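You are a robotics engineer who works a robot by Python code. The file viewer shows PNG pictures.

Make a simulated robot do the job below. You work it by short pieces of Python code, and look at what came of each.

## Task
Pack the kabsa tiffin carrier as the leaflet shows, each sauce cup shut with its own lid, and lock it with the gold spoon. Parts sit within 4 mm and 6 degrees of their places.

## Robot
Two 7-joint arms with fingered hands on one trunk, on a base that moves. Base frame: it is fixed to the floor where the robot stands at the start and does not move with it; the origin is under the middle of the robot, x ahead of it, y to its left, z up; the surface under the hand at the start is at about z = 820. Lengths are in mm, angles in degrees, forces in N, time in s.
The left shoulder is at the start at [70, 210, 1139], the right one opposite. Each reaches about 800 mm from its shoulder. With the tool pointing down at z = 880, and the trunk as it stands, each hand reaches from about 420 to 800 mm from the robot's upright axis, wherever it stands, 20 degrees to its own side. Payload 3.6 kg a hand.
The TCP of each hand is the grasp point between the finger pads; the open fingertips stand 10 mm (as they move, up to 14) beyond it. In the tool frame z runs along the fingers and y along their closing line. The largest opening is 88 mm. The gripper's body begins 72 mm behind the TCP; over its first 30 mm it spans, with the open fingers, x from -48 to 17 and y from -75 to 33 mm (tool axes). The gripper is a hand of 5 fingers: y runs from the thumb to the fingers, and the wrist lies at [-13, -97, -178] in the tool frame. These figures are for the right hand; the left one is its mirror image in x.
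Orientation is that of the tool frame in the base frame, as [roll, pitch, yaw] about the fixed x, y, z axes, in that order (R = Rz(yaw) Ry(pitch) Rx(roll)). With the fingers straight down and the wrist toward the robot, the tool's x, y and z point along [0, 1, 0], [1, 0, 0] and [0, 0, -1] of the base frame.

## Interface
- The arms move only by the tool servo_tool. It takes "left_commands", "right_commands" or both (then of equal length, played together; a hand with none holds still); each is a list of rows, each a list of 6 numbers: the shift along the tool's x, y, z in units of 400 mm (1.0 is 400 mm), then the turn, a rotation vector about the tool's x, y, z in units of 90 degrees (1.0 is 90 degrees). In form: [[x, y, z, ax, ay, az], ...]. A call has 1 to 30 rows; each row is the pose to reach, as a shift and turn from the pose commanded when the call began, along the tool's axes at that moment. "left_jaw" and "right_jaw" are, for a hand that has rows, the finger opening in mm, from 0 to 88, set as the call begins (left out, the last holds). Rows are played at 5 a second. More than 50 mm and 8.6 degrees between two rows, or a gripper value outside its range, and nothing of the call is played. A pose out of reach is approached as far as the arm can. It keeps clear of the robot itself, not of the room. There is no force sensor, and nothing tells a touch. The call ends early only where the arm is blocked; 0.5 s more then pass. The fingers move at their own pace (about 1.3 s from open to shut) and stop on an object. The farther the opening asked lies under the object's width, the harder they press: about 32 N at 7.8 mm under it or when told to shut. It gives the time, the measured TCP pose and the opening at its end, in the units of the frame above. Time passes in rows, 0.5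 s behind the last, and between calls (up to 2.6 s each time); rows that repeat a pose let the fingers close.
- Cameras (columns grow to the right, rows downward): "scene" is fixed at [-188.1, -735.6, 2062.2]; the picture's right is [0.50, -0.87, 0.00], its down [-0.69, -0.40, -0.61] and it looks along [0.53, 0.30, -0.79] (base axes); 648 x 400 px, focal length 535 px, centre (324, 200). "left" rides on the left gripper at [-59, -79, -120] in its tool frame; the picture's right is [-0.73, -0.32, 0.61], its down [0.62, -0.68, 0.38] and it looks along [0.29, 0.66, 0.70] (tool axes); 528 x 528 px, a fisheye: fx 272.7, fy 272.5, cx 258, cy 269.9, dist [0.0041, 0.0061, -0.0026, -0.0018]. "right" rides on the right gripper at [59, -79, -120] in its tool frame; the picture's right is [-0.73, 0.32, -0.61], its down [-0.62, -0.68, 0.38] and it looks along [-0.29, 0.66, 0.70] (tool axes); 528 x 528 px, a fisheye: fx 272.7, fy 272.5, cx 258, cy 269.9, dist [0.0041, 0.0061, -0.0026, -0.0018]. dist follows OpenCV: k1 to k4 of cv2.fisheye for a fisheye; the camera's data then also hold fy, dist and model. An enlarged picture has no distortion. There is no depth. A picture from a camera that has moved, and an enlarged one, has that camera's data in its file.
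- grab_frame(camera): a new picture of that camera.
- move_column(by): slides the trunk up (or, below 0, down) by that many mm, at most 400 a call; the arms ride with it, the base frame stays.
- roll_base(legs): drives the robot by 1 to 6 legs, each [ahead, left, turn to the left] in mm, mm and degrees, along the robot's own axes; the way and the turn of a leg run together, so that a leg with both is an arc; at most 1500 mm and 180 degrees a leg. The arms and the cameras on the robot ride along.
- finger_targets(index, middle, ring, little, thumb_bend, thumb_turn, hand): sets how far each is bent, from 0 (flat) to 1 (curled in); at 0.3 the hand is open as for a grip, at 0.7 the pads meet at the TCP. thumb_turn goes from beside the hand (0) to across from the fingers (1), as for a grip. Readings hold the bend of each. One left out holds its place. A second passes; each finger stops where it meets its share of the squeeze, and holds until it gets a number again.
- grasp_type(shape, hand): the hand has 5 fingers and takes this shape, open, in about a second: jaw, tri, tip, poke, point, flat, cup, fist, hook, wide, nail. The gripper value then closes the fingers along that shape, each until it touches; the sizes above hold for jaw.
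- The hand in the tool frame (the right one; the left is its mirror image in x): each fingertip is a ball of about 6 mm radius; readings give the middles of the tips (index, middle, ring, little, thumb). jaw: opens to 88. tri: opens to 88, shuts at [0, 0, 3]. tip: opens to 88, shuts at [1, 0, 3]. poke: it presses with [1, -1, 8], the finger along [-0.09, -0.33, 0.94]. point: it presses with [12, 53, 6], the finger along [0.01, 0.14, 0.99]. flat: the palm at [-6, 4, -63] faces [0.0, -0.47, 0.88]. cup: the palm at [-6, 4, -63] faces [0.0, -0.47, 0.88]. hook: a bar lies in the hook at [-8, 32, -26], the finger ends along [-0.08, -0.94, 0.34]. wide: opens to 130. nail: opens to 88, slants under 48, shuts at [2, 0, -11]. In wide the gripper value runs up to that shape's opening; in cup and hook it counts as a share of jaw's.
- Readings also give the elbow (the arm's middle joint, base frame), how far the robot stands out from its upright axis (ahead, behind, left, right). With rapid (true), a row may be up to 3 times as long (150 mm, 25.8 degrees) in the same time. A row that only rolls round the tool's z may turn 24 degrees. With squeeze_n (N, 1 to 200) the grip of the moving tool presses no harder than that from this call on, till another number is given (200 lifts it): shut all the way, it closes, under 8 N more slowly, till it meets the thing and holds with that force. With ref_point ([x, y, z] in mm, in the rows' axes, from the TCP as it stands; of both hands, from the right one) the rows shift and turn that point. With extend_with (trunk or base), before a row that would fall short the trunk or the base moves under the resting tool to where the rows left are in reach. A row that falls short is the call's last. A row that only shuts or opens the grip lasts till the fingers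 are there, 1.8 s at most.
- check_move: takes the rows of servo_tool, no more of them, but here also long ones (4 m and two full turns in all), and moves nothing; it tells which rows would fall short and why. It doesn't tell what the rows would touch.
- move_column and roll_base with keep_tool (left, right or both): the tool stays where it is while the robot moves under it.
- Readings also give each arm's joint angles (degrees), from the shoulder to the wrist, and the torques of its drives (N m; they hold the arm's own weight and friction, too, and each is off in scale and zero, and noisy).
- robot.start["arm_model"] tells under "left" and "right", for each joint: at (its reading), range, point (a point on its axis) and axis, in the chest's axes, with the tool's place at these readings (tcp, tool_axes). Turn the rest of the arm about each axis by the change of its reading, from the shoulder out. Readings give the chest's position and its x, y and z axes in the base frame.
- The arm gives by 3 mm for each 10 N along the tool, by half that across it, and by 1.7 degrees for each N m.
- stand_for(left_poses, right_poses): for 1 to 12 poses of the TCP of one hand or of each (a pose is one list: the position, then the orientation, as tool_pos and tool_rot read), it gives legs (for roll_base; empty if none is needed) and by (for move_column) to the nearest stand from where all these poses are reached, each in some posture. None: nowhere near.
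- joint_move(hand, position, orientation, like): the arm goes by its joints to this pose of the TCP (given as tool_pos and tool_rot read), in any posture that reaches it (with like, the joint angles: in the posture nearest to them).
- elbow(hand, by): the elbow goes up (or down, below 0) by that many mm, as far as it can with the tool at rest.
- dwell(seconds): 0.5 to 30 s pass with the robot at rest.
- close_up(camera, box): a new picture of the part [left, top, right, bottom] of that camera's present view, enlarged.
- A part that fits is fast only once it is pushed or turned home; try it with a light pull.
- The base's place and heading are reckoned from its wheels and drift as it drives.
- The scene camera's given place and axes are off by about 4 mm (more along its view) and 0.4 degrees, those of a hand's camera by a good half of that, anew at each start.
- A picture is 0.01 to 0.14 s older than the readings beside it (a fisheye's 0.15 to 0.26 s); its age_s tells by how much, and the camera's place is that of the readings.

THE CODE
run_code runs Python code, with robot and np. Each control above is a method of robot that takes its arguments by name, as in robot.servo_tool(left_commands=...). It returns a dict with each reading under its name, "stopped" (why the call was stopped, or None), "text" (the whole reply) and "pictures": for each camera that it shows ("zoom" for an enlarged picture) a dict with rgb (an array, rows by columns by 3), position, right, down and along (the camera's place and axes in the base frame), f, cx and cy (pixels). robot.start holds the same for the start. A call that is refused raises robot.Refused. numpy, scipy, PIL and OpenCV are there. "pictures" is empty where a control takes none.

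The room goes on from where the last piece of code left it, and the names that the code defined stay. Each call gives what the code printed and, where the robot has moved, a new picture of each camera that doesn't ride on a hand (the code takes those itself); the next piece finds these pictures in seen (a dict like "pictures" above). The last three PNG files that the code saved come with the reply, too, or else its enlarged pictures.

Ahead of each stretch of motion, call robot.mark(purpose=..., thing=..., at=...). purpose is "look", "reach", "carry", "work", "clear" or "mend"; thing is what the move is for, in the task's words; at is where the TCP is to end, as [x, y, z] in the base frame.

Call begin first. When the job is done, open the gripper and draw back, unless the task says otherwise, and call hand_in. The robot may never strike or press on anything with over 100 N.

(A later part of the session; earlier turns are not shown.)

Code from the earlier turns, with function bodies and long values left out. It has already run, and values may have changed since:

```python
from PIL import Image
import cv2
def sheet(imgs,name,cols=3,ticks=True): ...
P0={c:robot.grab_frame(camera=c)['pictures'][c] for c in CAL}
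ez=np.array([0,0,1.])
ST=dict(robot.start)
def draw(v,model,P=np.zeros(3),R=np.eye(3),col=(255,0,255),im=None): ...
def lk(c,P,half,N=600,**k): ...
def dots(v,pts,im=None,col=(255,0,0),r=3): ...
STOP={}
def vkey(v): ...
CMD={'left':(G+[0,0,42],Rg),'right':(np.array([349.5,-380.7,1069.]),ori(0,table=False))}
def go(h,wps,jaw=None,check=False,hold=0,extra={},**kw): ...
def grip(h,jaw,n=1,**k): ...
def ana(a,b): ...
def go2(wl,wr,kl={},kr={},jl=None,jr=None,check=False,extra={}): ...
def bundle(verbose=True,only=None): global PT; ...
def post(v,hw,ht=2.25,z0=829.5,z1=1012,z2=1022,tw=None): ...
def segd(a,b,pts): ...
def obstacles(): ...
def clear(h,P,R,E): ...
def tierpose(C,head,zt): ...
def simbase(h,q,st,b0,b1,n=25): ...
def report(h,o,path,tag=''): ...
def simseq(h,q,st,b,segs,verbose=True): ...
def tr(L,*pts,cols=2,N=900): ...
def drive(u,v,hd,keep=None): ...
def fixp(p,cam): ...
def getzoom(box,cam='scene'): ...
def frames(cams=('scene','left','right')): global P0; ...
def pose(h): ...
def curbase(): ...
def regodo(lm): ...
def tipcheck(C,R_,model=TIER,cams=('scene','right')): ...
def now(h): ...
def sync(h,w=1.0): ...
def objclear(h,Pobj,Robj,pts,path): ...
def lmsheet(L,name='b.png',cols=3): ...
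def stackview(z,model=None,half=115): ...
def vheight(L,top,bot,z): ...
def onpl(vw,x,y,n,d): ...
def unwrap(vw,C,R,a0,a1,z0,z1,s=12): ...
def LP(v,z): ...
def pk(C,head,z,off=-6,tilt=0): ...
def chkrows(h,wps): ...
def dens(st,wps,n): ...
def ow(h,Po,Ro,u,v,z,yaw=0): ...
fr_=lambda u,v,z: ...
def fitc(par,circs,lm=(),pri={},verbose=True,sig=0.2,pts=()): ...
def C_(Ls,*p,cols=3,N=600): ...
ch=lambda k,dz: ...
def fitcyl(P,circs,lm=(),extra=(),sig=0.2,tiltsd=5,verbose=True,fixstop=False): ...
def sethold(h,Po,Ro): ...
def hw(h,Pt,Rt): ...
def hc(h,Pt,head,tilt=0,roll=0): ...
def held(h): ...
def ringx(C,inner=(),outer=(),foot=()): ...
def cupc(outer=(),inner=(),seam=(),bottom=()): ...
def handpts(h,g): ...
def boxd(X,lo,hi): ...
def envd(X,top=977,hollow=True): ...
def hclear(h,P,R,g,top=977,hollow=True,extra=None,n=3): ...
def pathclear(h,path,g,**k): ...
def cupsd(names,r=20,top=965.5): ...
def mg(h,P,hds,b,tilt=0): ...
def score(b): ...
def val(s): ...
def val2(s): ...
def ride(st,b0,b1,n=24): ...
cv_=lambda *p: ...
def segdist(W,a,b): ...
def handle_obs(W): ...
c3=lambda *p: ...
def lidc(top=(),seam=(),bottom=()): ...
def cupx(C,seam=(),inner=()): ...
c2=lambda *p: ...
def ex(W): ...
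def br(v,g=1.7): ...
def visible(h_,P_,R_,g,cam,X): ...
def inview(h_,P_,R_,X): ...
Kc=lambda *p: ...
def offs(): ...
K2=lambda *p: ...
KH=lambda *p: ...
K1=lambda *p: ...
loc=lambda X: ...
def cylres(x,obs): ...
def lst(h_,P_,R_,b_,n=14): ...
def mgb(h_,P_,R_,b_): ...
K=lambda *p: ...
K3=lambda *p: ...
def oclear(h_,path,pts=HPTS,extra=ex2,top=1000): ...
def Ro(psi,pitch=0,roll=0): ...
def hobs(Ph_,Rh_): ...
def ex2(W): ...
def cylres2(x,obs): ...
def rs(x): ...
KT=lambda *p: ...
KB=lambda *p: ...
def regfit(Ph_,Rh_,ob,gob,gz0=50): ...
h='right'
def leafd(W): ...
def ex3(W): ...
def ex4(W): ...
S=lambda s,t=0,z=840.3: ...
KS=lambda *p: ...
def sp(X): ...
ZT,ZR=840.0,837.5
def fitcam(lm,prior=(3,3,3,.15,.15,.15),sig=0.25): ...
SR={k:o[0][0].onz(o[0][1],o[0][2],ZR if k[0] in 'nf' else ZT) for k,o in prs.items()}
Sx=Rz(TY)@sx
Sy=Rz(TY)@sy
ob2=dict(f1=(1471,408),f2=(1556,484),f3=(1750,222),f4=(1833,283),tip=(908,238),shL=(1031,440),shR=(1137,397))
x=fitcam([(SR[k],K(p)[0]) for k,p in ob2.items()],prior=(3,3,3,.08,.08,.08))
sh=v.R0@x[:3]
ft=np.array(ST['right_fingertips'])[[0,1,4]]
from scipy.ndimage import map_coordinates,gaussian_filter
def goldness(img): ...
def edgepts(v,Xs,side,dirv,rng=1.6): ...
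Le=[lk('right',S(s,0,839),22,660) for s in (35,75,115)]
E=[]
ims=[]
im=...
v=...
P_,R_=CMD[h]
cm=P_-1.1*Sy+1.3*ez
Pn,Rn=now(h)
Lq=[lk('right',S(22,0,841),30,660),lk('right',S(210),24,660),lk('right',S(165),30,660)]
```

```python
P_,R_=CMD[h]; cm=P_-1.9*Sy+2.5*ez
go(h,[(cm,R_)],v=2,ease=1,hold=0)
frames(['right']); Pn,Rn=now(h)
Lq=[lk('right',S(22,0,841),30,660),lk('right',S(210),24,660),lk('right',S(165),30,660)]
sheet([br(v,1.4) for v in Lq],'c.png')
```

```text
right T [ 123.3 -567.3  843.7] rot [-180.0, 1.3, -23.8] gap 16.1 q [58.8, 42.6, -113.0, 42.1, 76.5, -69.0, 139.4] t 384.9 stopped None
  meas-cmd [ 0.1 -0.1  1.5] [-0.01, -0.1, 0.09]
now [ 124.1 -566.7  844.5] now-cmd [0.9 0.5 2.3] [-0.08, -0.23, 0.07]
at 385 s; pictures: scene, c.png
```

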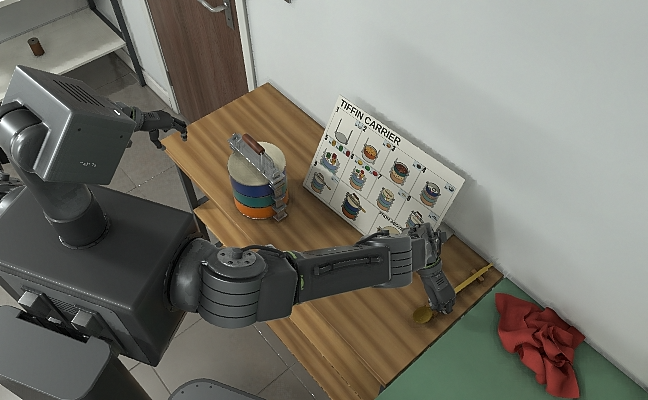

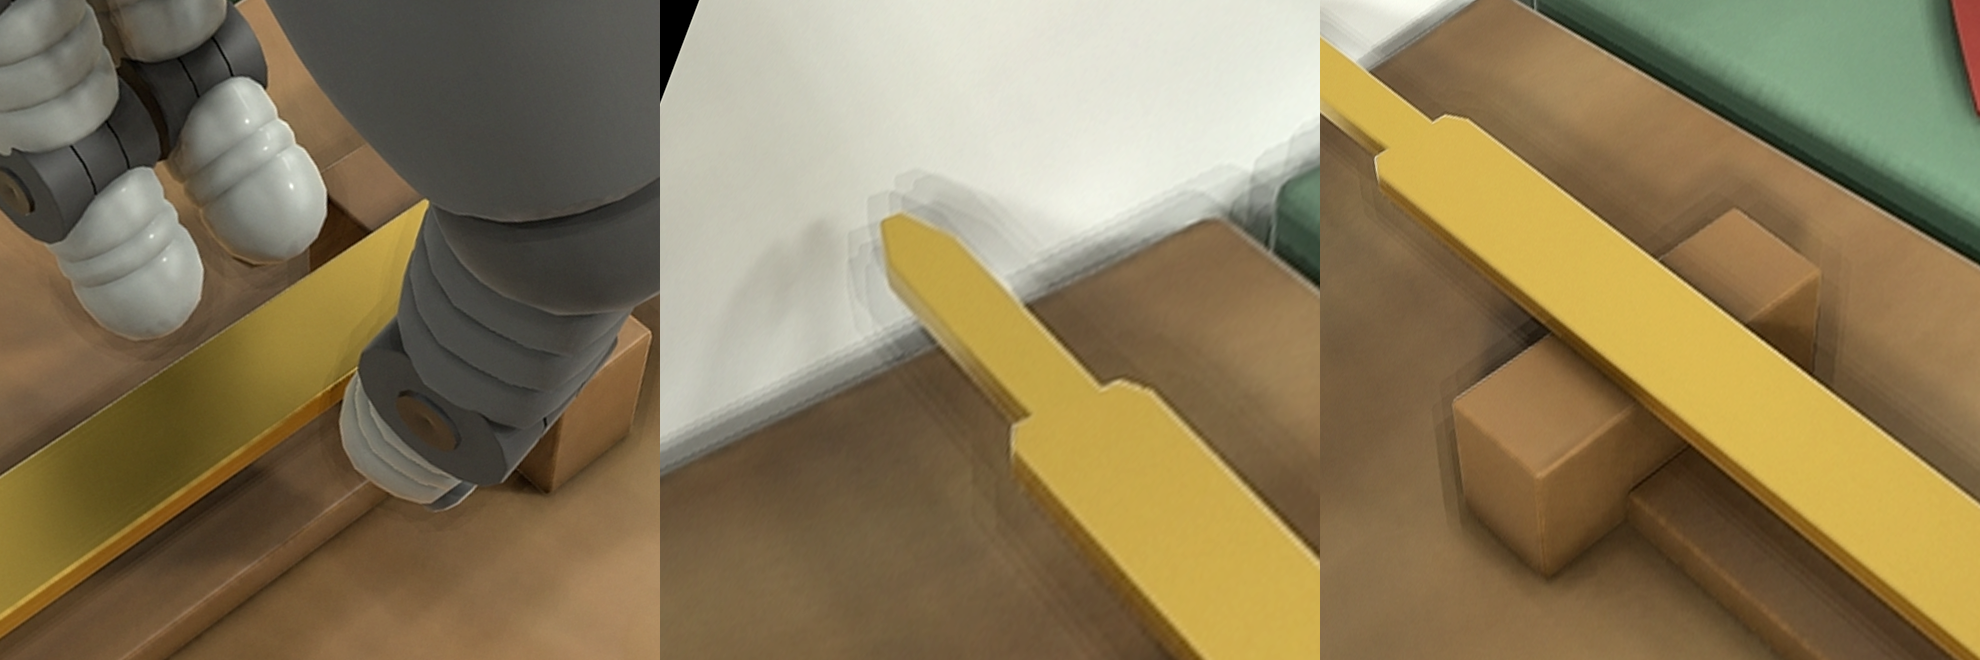

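```python
def meas(ob2):
    x=fitcam([(SR[k],K(p)[0]) for k,p in ob2.items()],prior=(3,3,3,.08,.08,.08))
    v=Lq[0]; sh=v.R0@x[:3]; ft=np.array(ST['right_fingertips'])[[0,1,4]]
    v2=lk('right',S(55,0,839),22,660); e=[]
    for side,z in((-1,839.9),(1,837.6)):
        e.append(np.median([sp(v2.onz(*uv,z))[1] for uv,_ in edgepts(v2,[S(s,side*5.75,z) for s in np.arange(45,70,3)],side,Sy,rng=2.2)]))
    print('TCP',sp(Pn+sh),[sp(Pn+sh+Rn@f).tolist() for f in ft],'edges',e)
meas(dict(f1=(1452,399),f2=(1540,475),f3=(1735,207),f4=(1820,270),tip=(890,217),shL=(1012,425),shR=(1116,379)))
```

```text
stop [-1.   0.4  1.1 -0.   0.   0. ] world shift [ 0.1 -0.2 -1.6] sd [0.5 0.3 0.5 0.1 0.1 0.1] 
 res [0.0, 0.1, -0.3, -0.1, 0.1, -0.0, -0.1, 0.1, 0.1, -0.1, -0.0, -0.1, 0.3, 0.1]
TCP [ 24.4  -1.  842.9] [[31.1, -15.3, 839.7], [17.2, -14.7, 839.0], [24.8, 14.0, 840.9]] edges [np.float64(-5.8), np.float64(5.7)]
at 385 s; pictures: 1687_zoom.png
```

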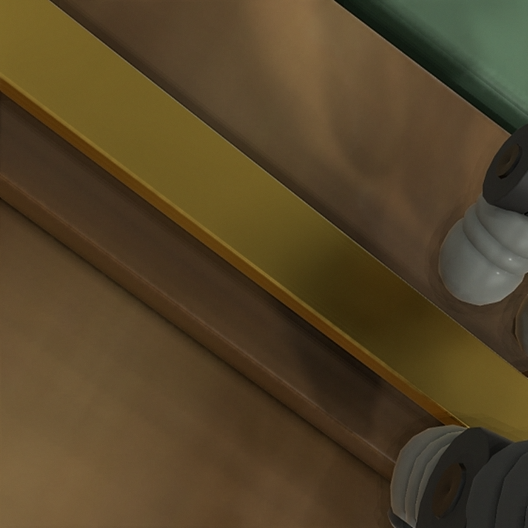

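```python
P_,R_=CMD[h]; cm=P_+1.3*Sy-2.1*ez
go(h,[(cm,R_)],v=2,ease=1,hold=0)
frames(['right']); Pn,Rn=now(h)
Lq=[lk('right',S(22,0,841),30,660),lk('right',S(210),24,660),lk('right',S(165),30,660)]
sheet([br(v,1.4) for v in Lq],'c.png')
```

```text
right T [ 122.6 -566.4  842.4] rot [-180.0, 1.3, -23.8] gap 16.1 q [58.4, 42.1, -112.8, 41.4, 76.6, -68.9, 139.2] t 386.0 stopped None
  meas-cmd [-0.8 -0.5  2.2] [-0.01, -0.1, 0.09]
now [ 124.3 -565.4  841.5] now-cmd [0.9 0.5 1.3] [0.06, -0.25, 0.02]
at 386 s; pictures: scene, c.png
```

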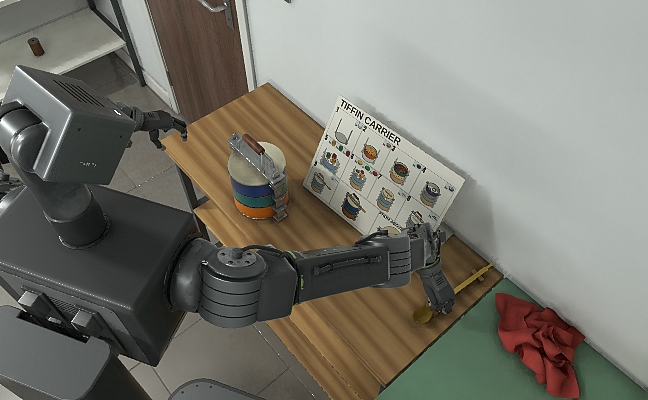

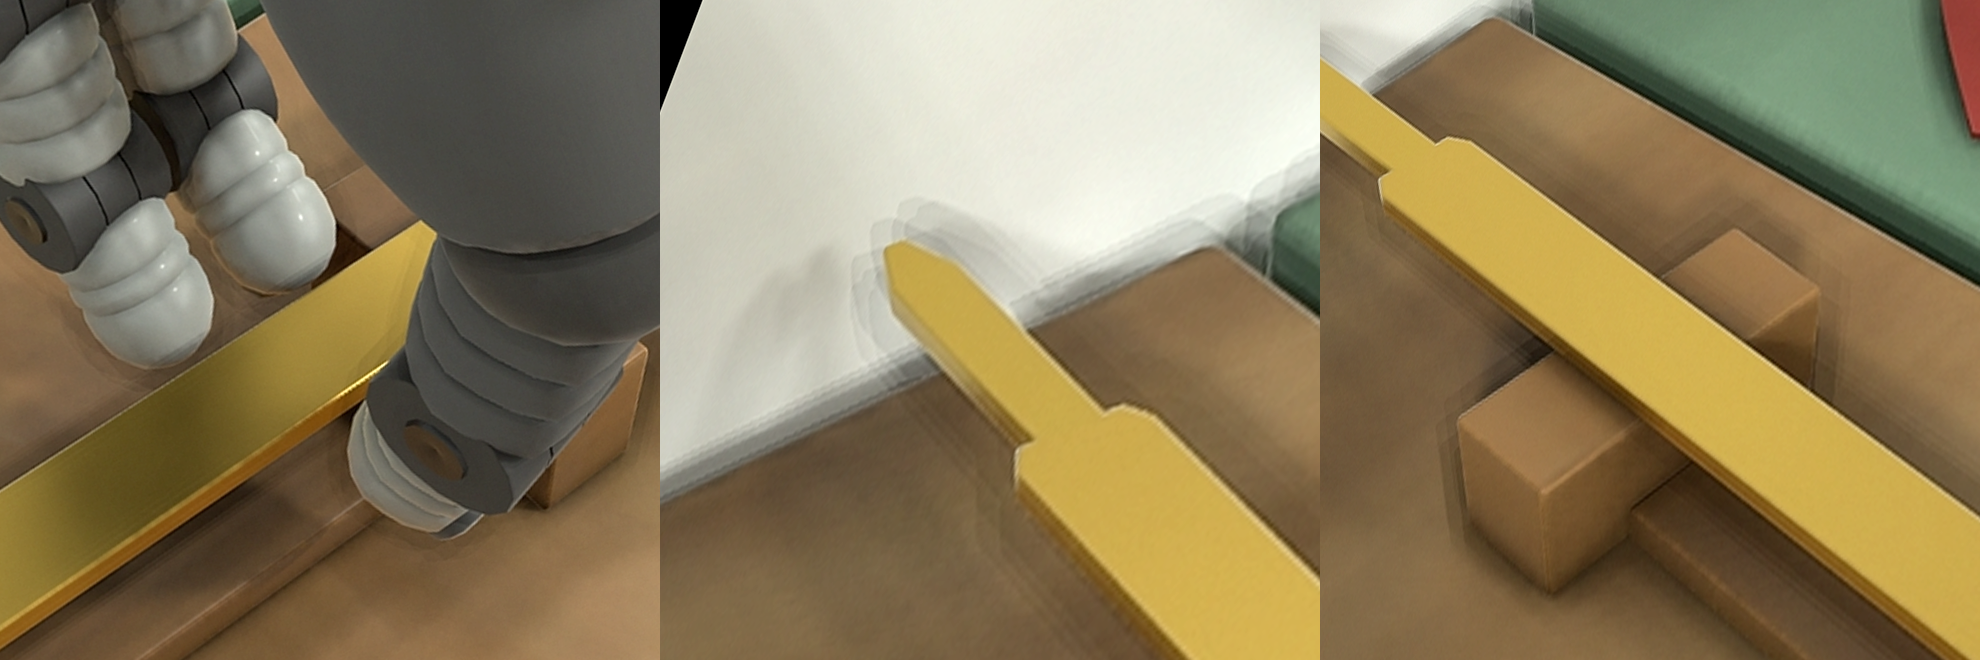

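```python
meas(dict(f1=(1458,418),f2=(1544,492),f3=(1736,228),f4=(1819,290),tip=(894,243),shL=(1016,448),shR=(1121,404)))
Image.fromarray(br(Lq[0],1.4)).save('a.png')
```

```text
stop [ 0.2 -0.6 -0.6 -0.   0.   0. ] world shift [ 0.4 -0.1  0.7] sd [0.5 0.3 0.5 0.1 0.1 0.1] 
 res [-0.1, 0.1, -0.2, -0.0, 0.1, -0.2, 0.0, -0.0, 0.0, 0.0, -0.0, 0.1, 0.1, 0.1]
TCP [ 24.8   0.4 842.2] [[31.5, -14.0, 839.0], [17.6, -13.3, 838.2], [25.2, 15.4, 840.2]] edges [np.float64(-5.9), np.float64(5.7)]
at 386 s; pictures: a.png
```

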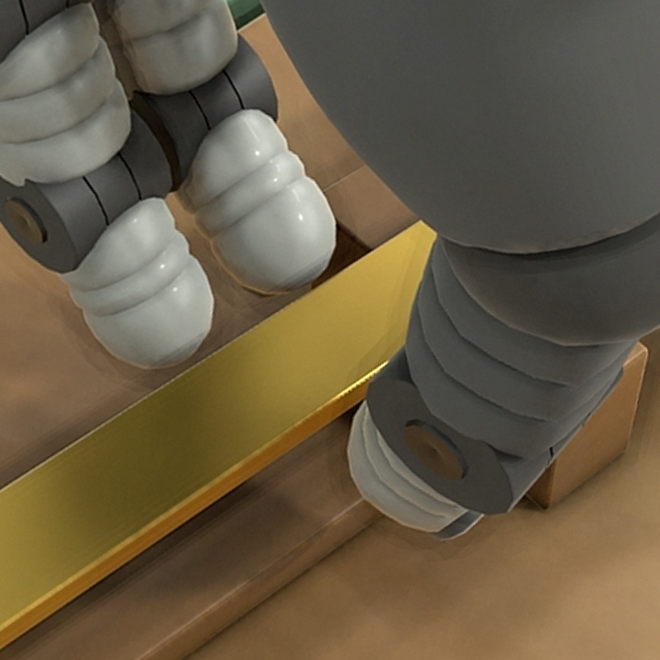

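```python
grip(h,0,squeeze_n=20)
frames(['right','scene']); Pn,Rn=now(h)
Lq=[lk('right',S(22,0,841),30,660),lk('right',S(210),24,660),lk('right',S(165),30,660),lk('scene',S(-10,0,843),50,660),lk('scene',S(190),50,660),lk('right',S(45,0,839),20,660)]
sheet([br(v,1.4) for v in Lq],'c.png')
```

```text
right T [ 122.7 -566.1  842.6] rot [-180.0, 1.3, -23.8] gap 6.4 q [58.4, 42.1, -112.8, 41.4, 76.6, -68.9, 139.3] t 387.0 stopped None
[[7.1, 8.7, 3.2], [-7.0, 8.3, 4.2], [-21.0, -6.0, -48.0], [-30.1, -7.2, -54.2], [0.3, -8.4, 2.2]]
now [ 124.3 -565.   841.7] now-cmd [0.9 0.9 1.5] [0.07, -0.26, 0.04]
at 387 s; pictures: scene, c.png
```

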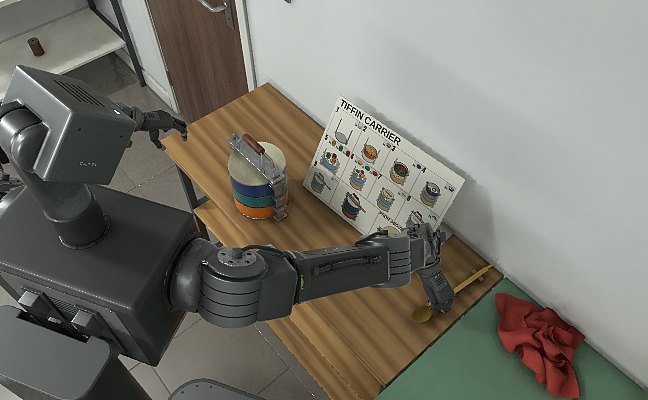

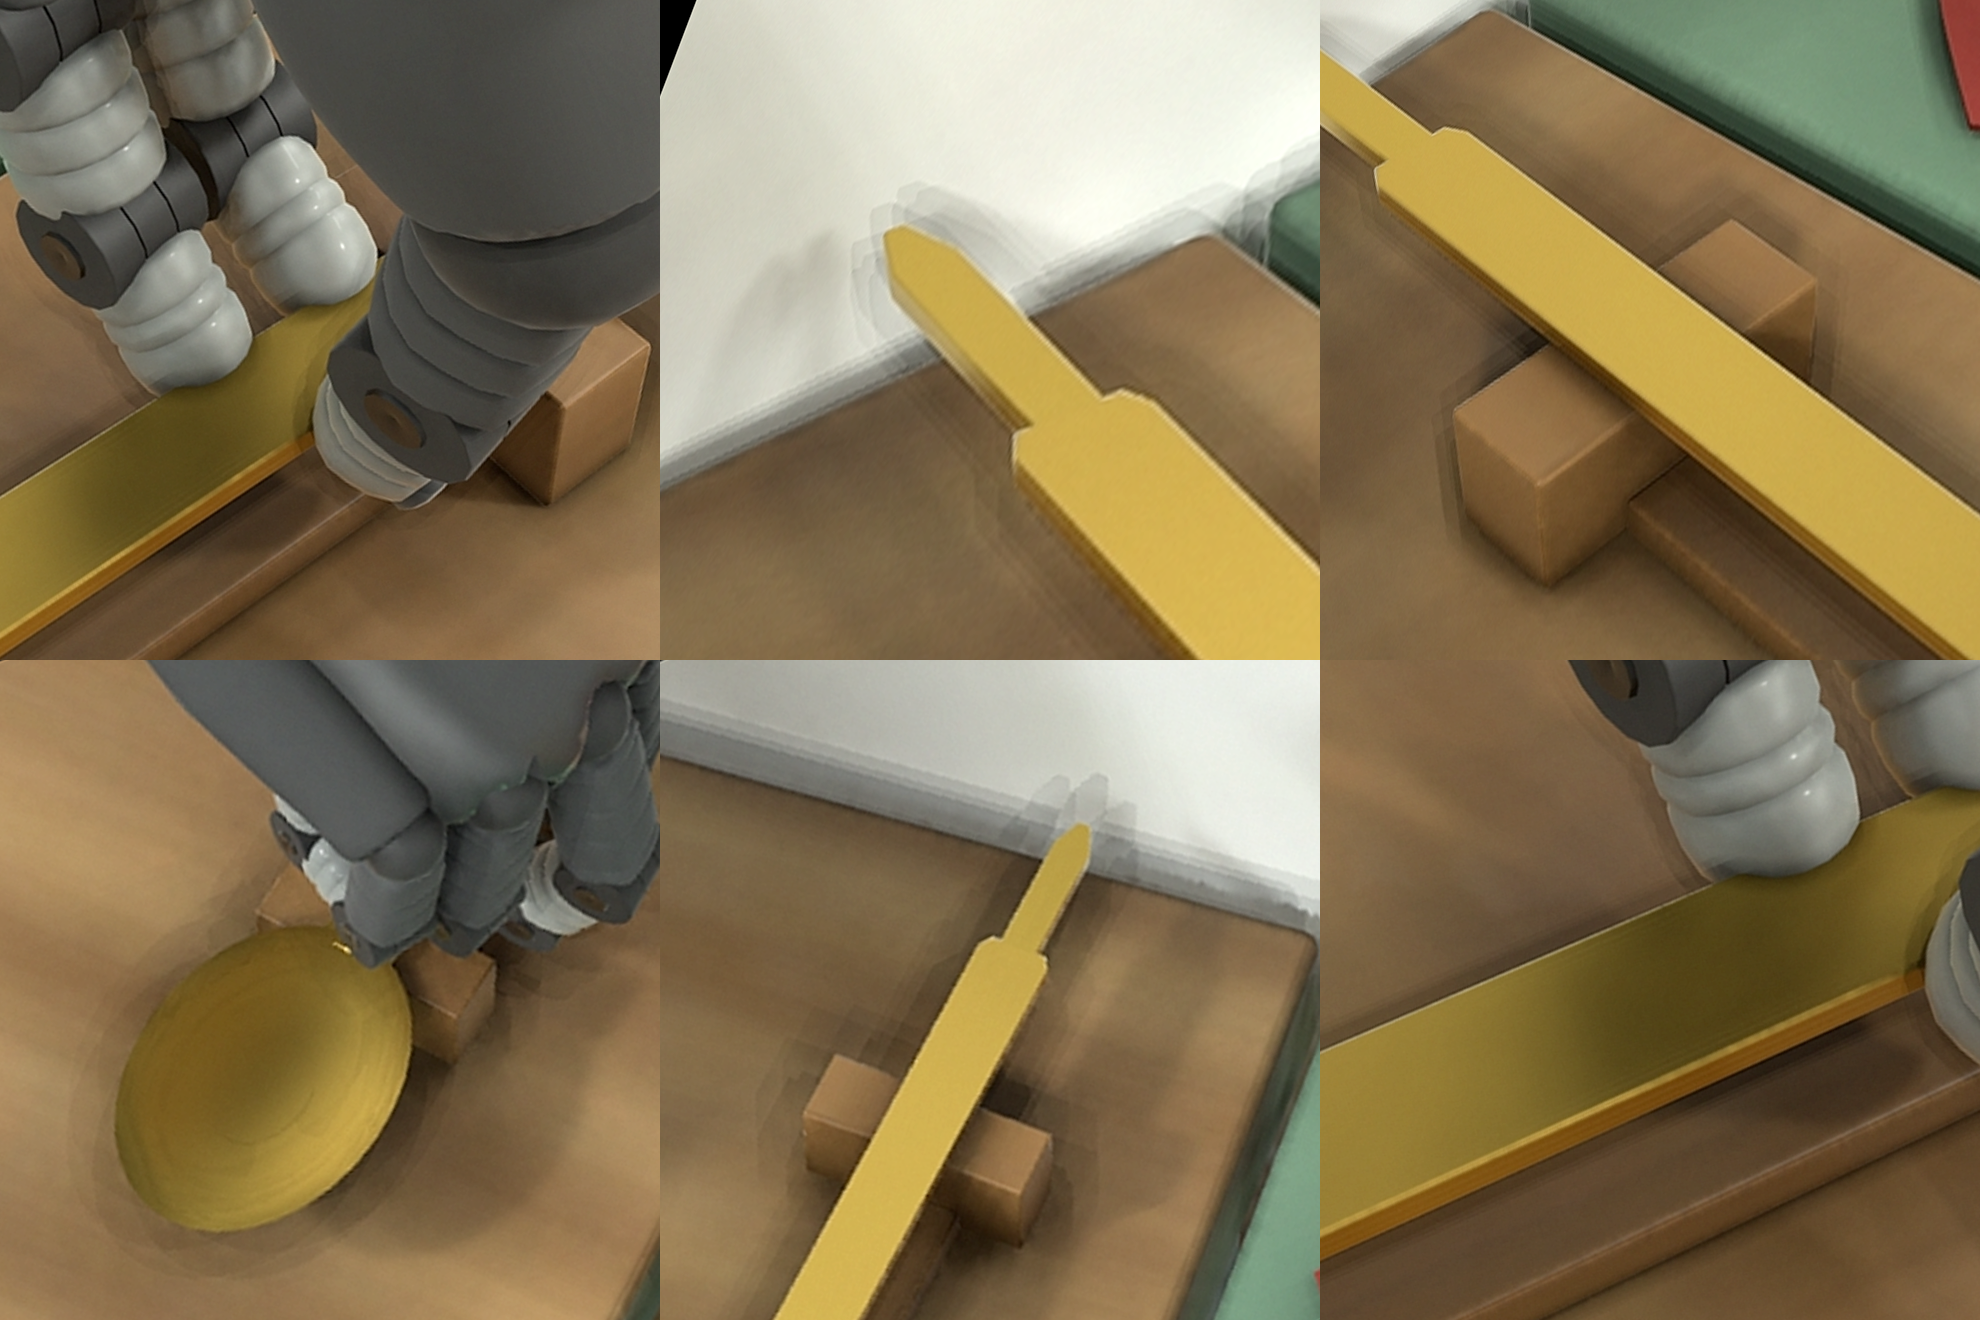

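```python
meas(dict(f1=(1454,410),f2=(1539,485),f3=(1731,219),f4=(1816,281),tip=(893,229),shL=(1014,432),shR=(1120,389)))
v=lk('right',S(25,0,839),19,900); sh=v.R0@STOP[vkey(v)][:3]; ft=np.array(ST['right_fingertips'])[[0,1,4]]
im=br(v,1.5); im2=im.copy()
for f in ft:
    X=Pn+sh+Rn@f; im=dots(v,[X],im,(255,0,0),r=6*v.f/np.linalg.norm(X-v.pos0)); im=dots(v,[X],im,(255,0,0),r=2)
    rr=np.sqrt(36-(X[2]-ZT)**2); a=np.linspace(0,2*np.pi,60)
    im=draw(v,[np.c_[X[0]+rr*np.cos(a),X[1]+rr*np.sin(a),ZT+0*a]],im=im,col=(0,255,255))
im=draw(v,[np.array([S(0,t,z),S(60,t,z)]) for t,z in((-5.75,840),(5.75,840),(5.75,837.5))],im=im,col=(255,0,255))
sheet([im,im2],'c.png',cols=2)
print(ST['right_bend'])
```

```text
stop [-0.1 -0.1  0.3  0.   0.  -0. ] world shift [ 0.  -0.2 -0.2] sd [0.5 0.3 0.5 0.1 0.1 0.1] 
 res [-0.1, -0.0, -0.0, -0.2, 0.3, -0.2, 0.0, -0.1, -0.2, 0.1, -0.1, 0.2, 0.0, 0.1]
TCP [ 24.3   0.7 841.5] [[31.4, -8.0, 838.1], [17.3, -7.6, 837.4], [24.6, 9.1, 839.3]] edges [np.float64(-4.7), np.float64(6.9)]
[0.67, 0.67, 0.97, 0.98, 0.67, 1.0]
at 387 s; pictures: c.png
```

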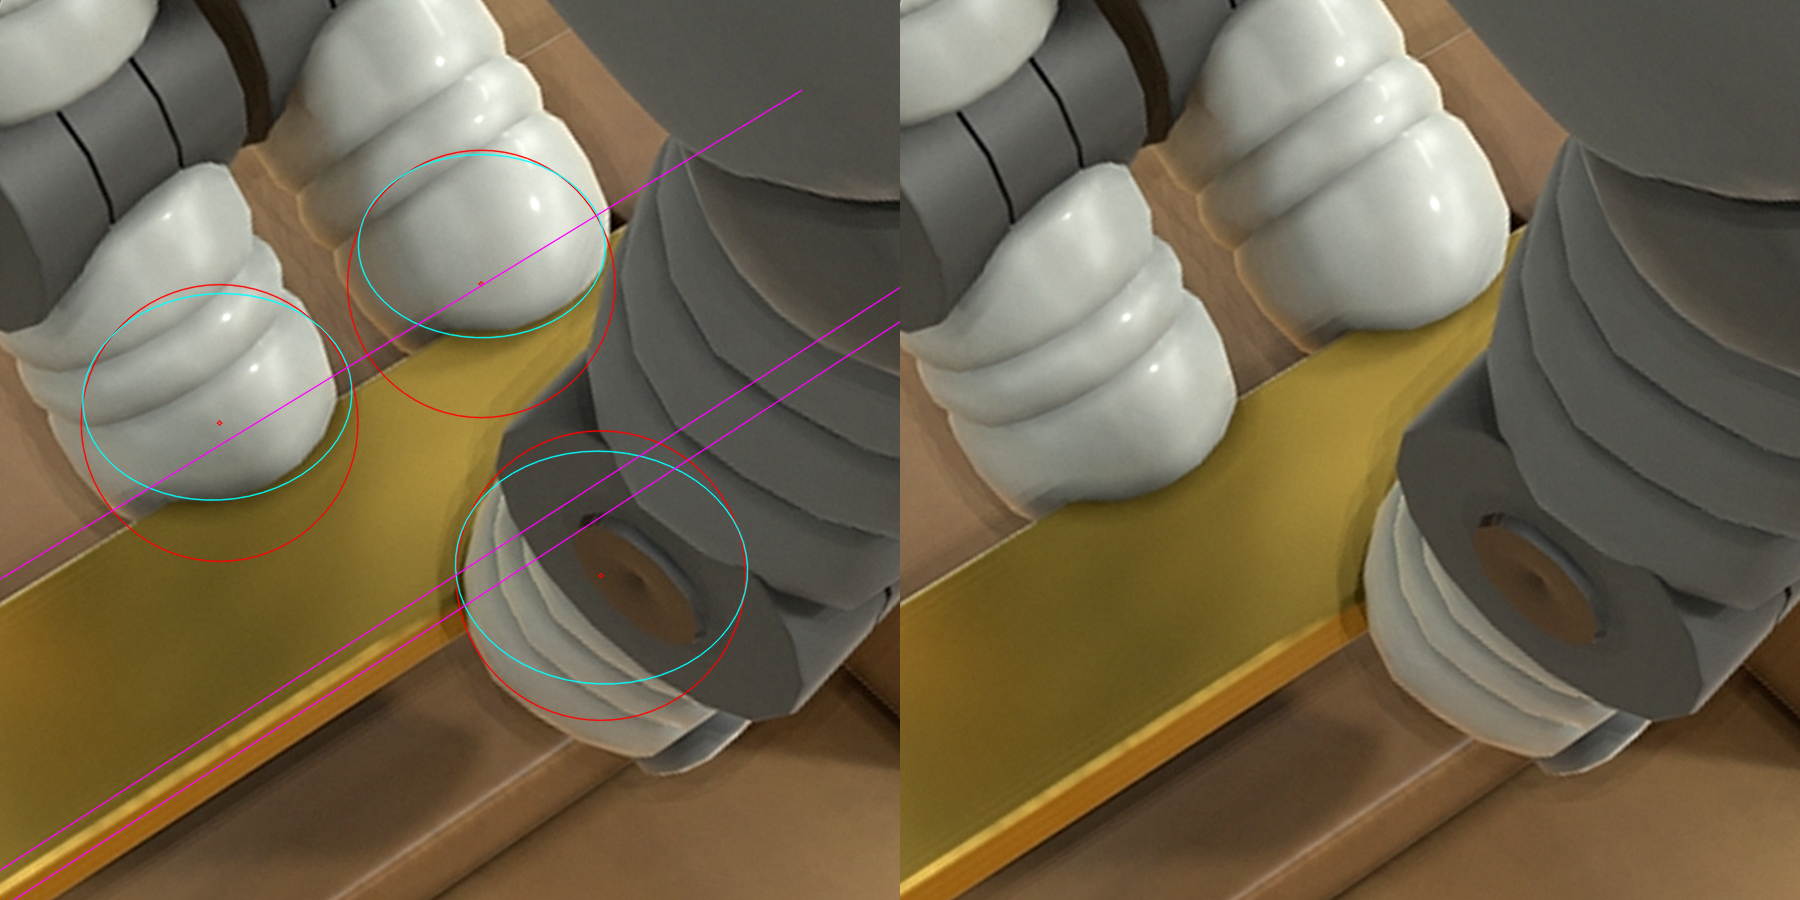

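```python
P_,R_=CMD[h]
Pg_true=Pn+sh; Rg_true=Rn
robot.mark(purpose='carry',thing='gold spoon',at=(P_+ez*14).round().tolist())
go(h,[(P_+ez*14-Sx*1.0,R_)],v=6,ease=1.5,hold=2)
print(ST['right_fingertips'])
frames(['right','scene']); Pn,Rn=now(h)
Lq=[lk('right',S(22,0,855),30,660),lk('right',S(210,0,852),30,660),lk('right',S(165,0,845),34,660),lk('scene',S(-10,0,855),50,660),lk('scene',S(190,0,850),50,660),lk('right',S(80,0,853),30,660)]
sheet([br(v,1.4) for v in Lq],'c.png')
```

```text
right T [ 123.2 -566.1  857.4] rot [-180.0, 1.3, -23.8] gap 3.0 q [62.1, 44.9, -116.2, 47.5, 77.2, -69.7, 141.7] t 388.4 stopped None
  meas-cmd [ 0.8 -0.3  3.2] [-0.01, -0.1, 0.09]
[[7.3, 3.4, 2.4], [-4.9, 5.6, 1.8], [-21.3, -4.6, -54.8], [-31.3, -5.1, -59.2], [0.4, -5.5, 0.6]]
now [ 122.  -565.3  858. ] now-cmd [-0.4  0.5  3.8] [-0.12, -0.21, 0.19]
at 388 s; pictures: scene, c.png
```

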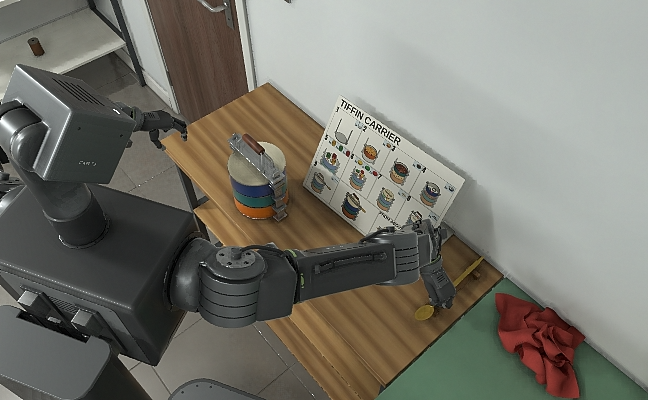

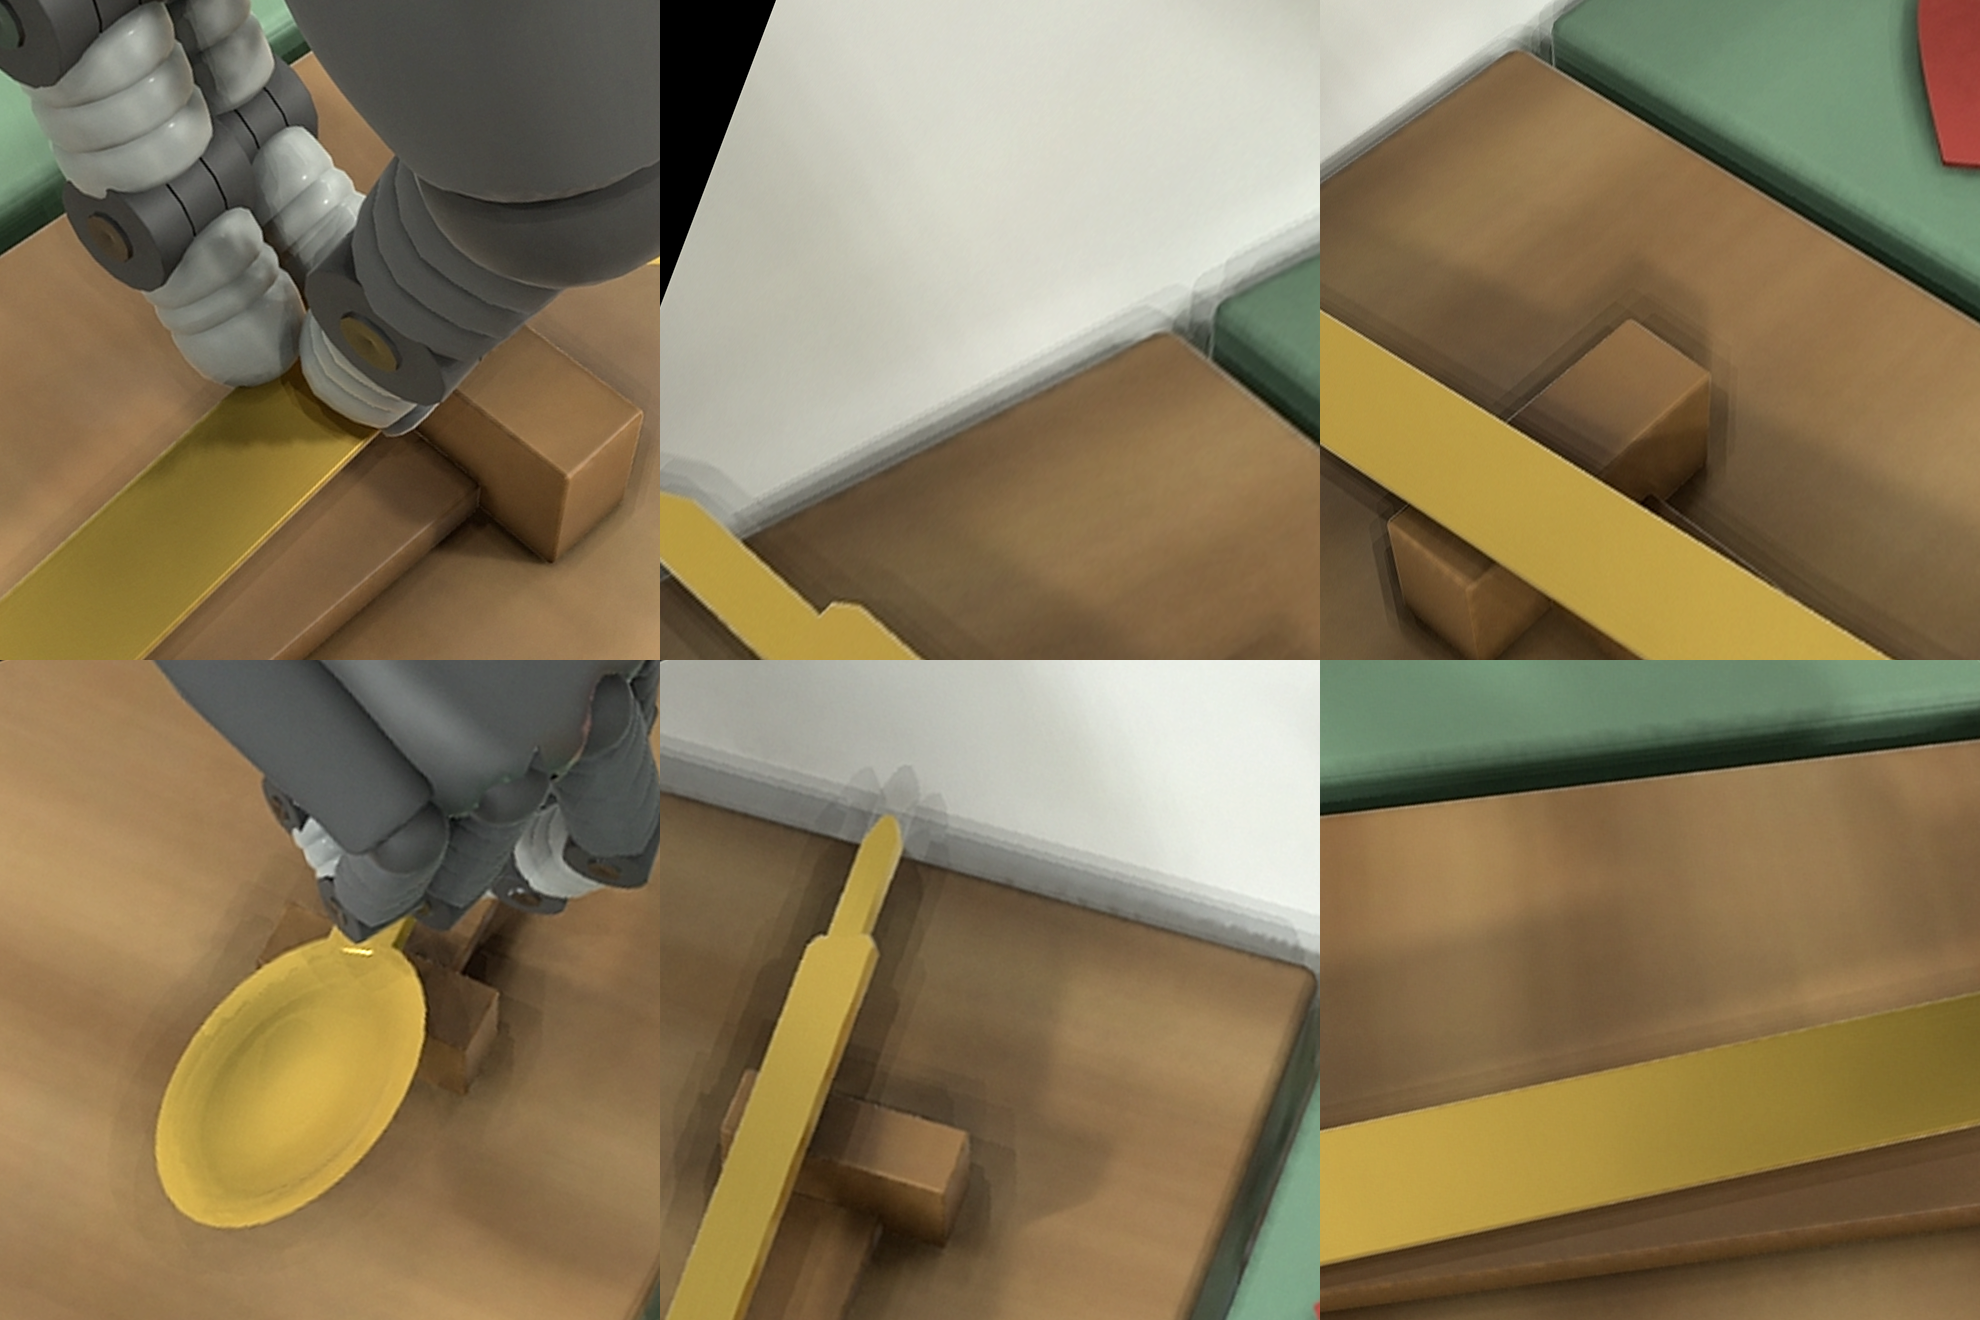

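```python
frames(['right','scene','left']); Pn,Rn=now(h)
Lq=[lk('right',S(22,3,850),30,660),lk('right',S(205,22,842),30,660),lk('right',S(165,15,842),34,660),lk('scene',S(-10,0,850),50,660),lk('scene',S(190,15,845),50,660),lk('right',S(-30,0,850),40,660)]
sheet([br(v,1.4) for v in Lq],'c.png'); Image.fromarray(P0['right']['rgb']).resize((1056,1056),Image.LANCZOS).save('a.png')
```

```text
now [ 122.  -565.3  858. ] now-cmd [-0.4  0.5  3.8] [-0.12, -0.21, 0.19]
at 388 s; pictures: c.png, a.png
```

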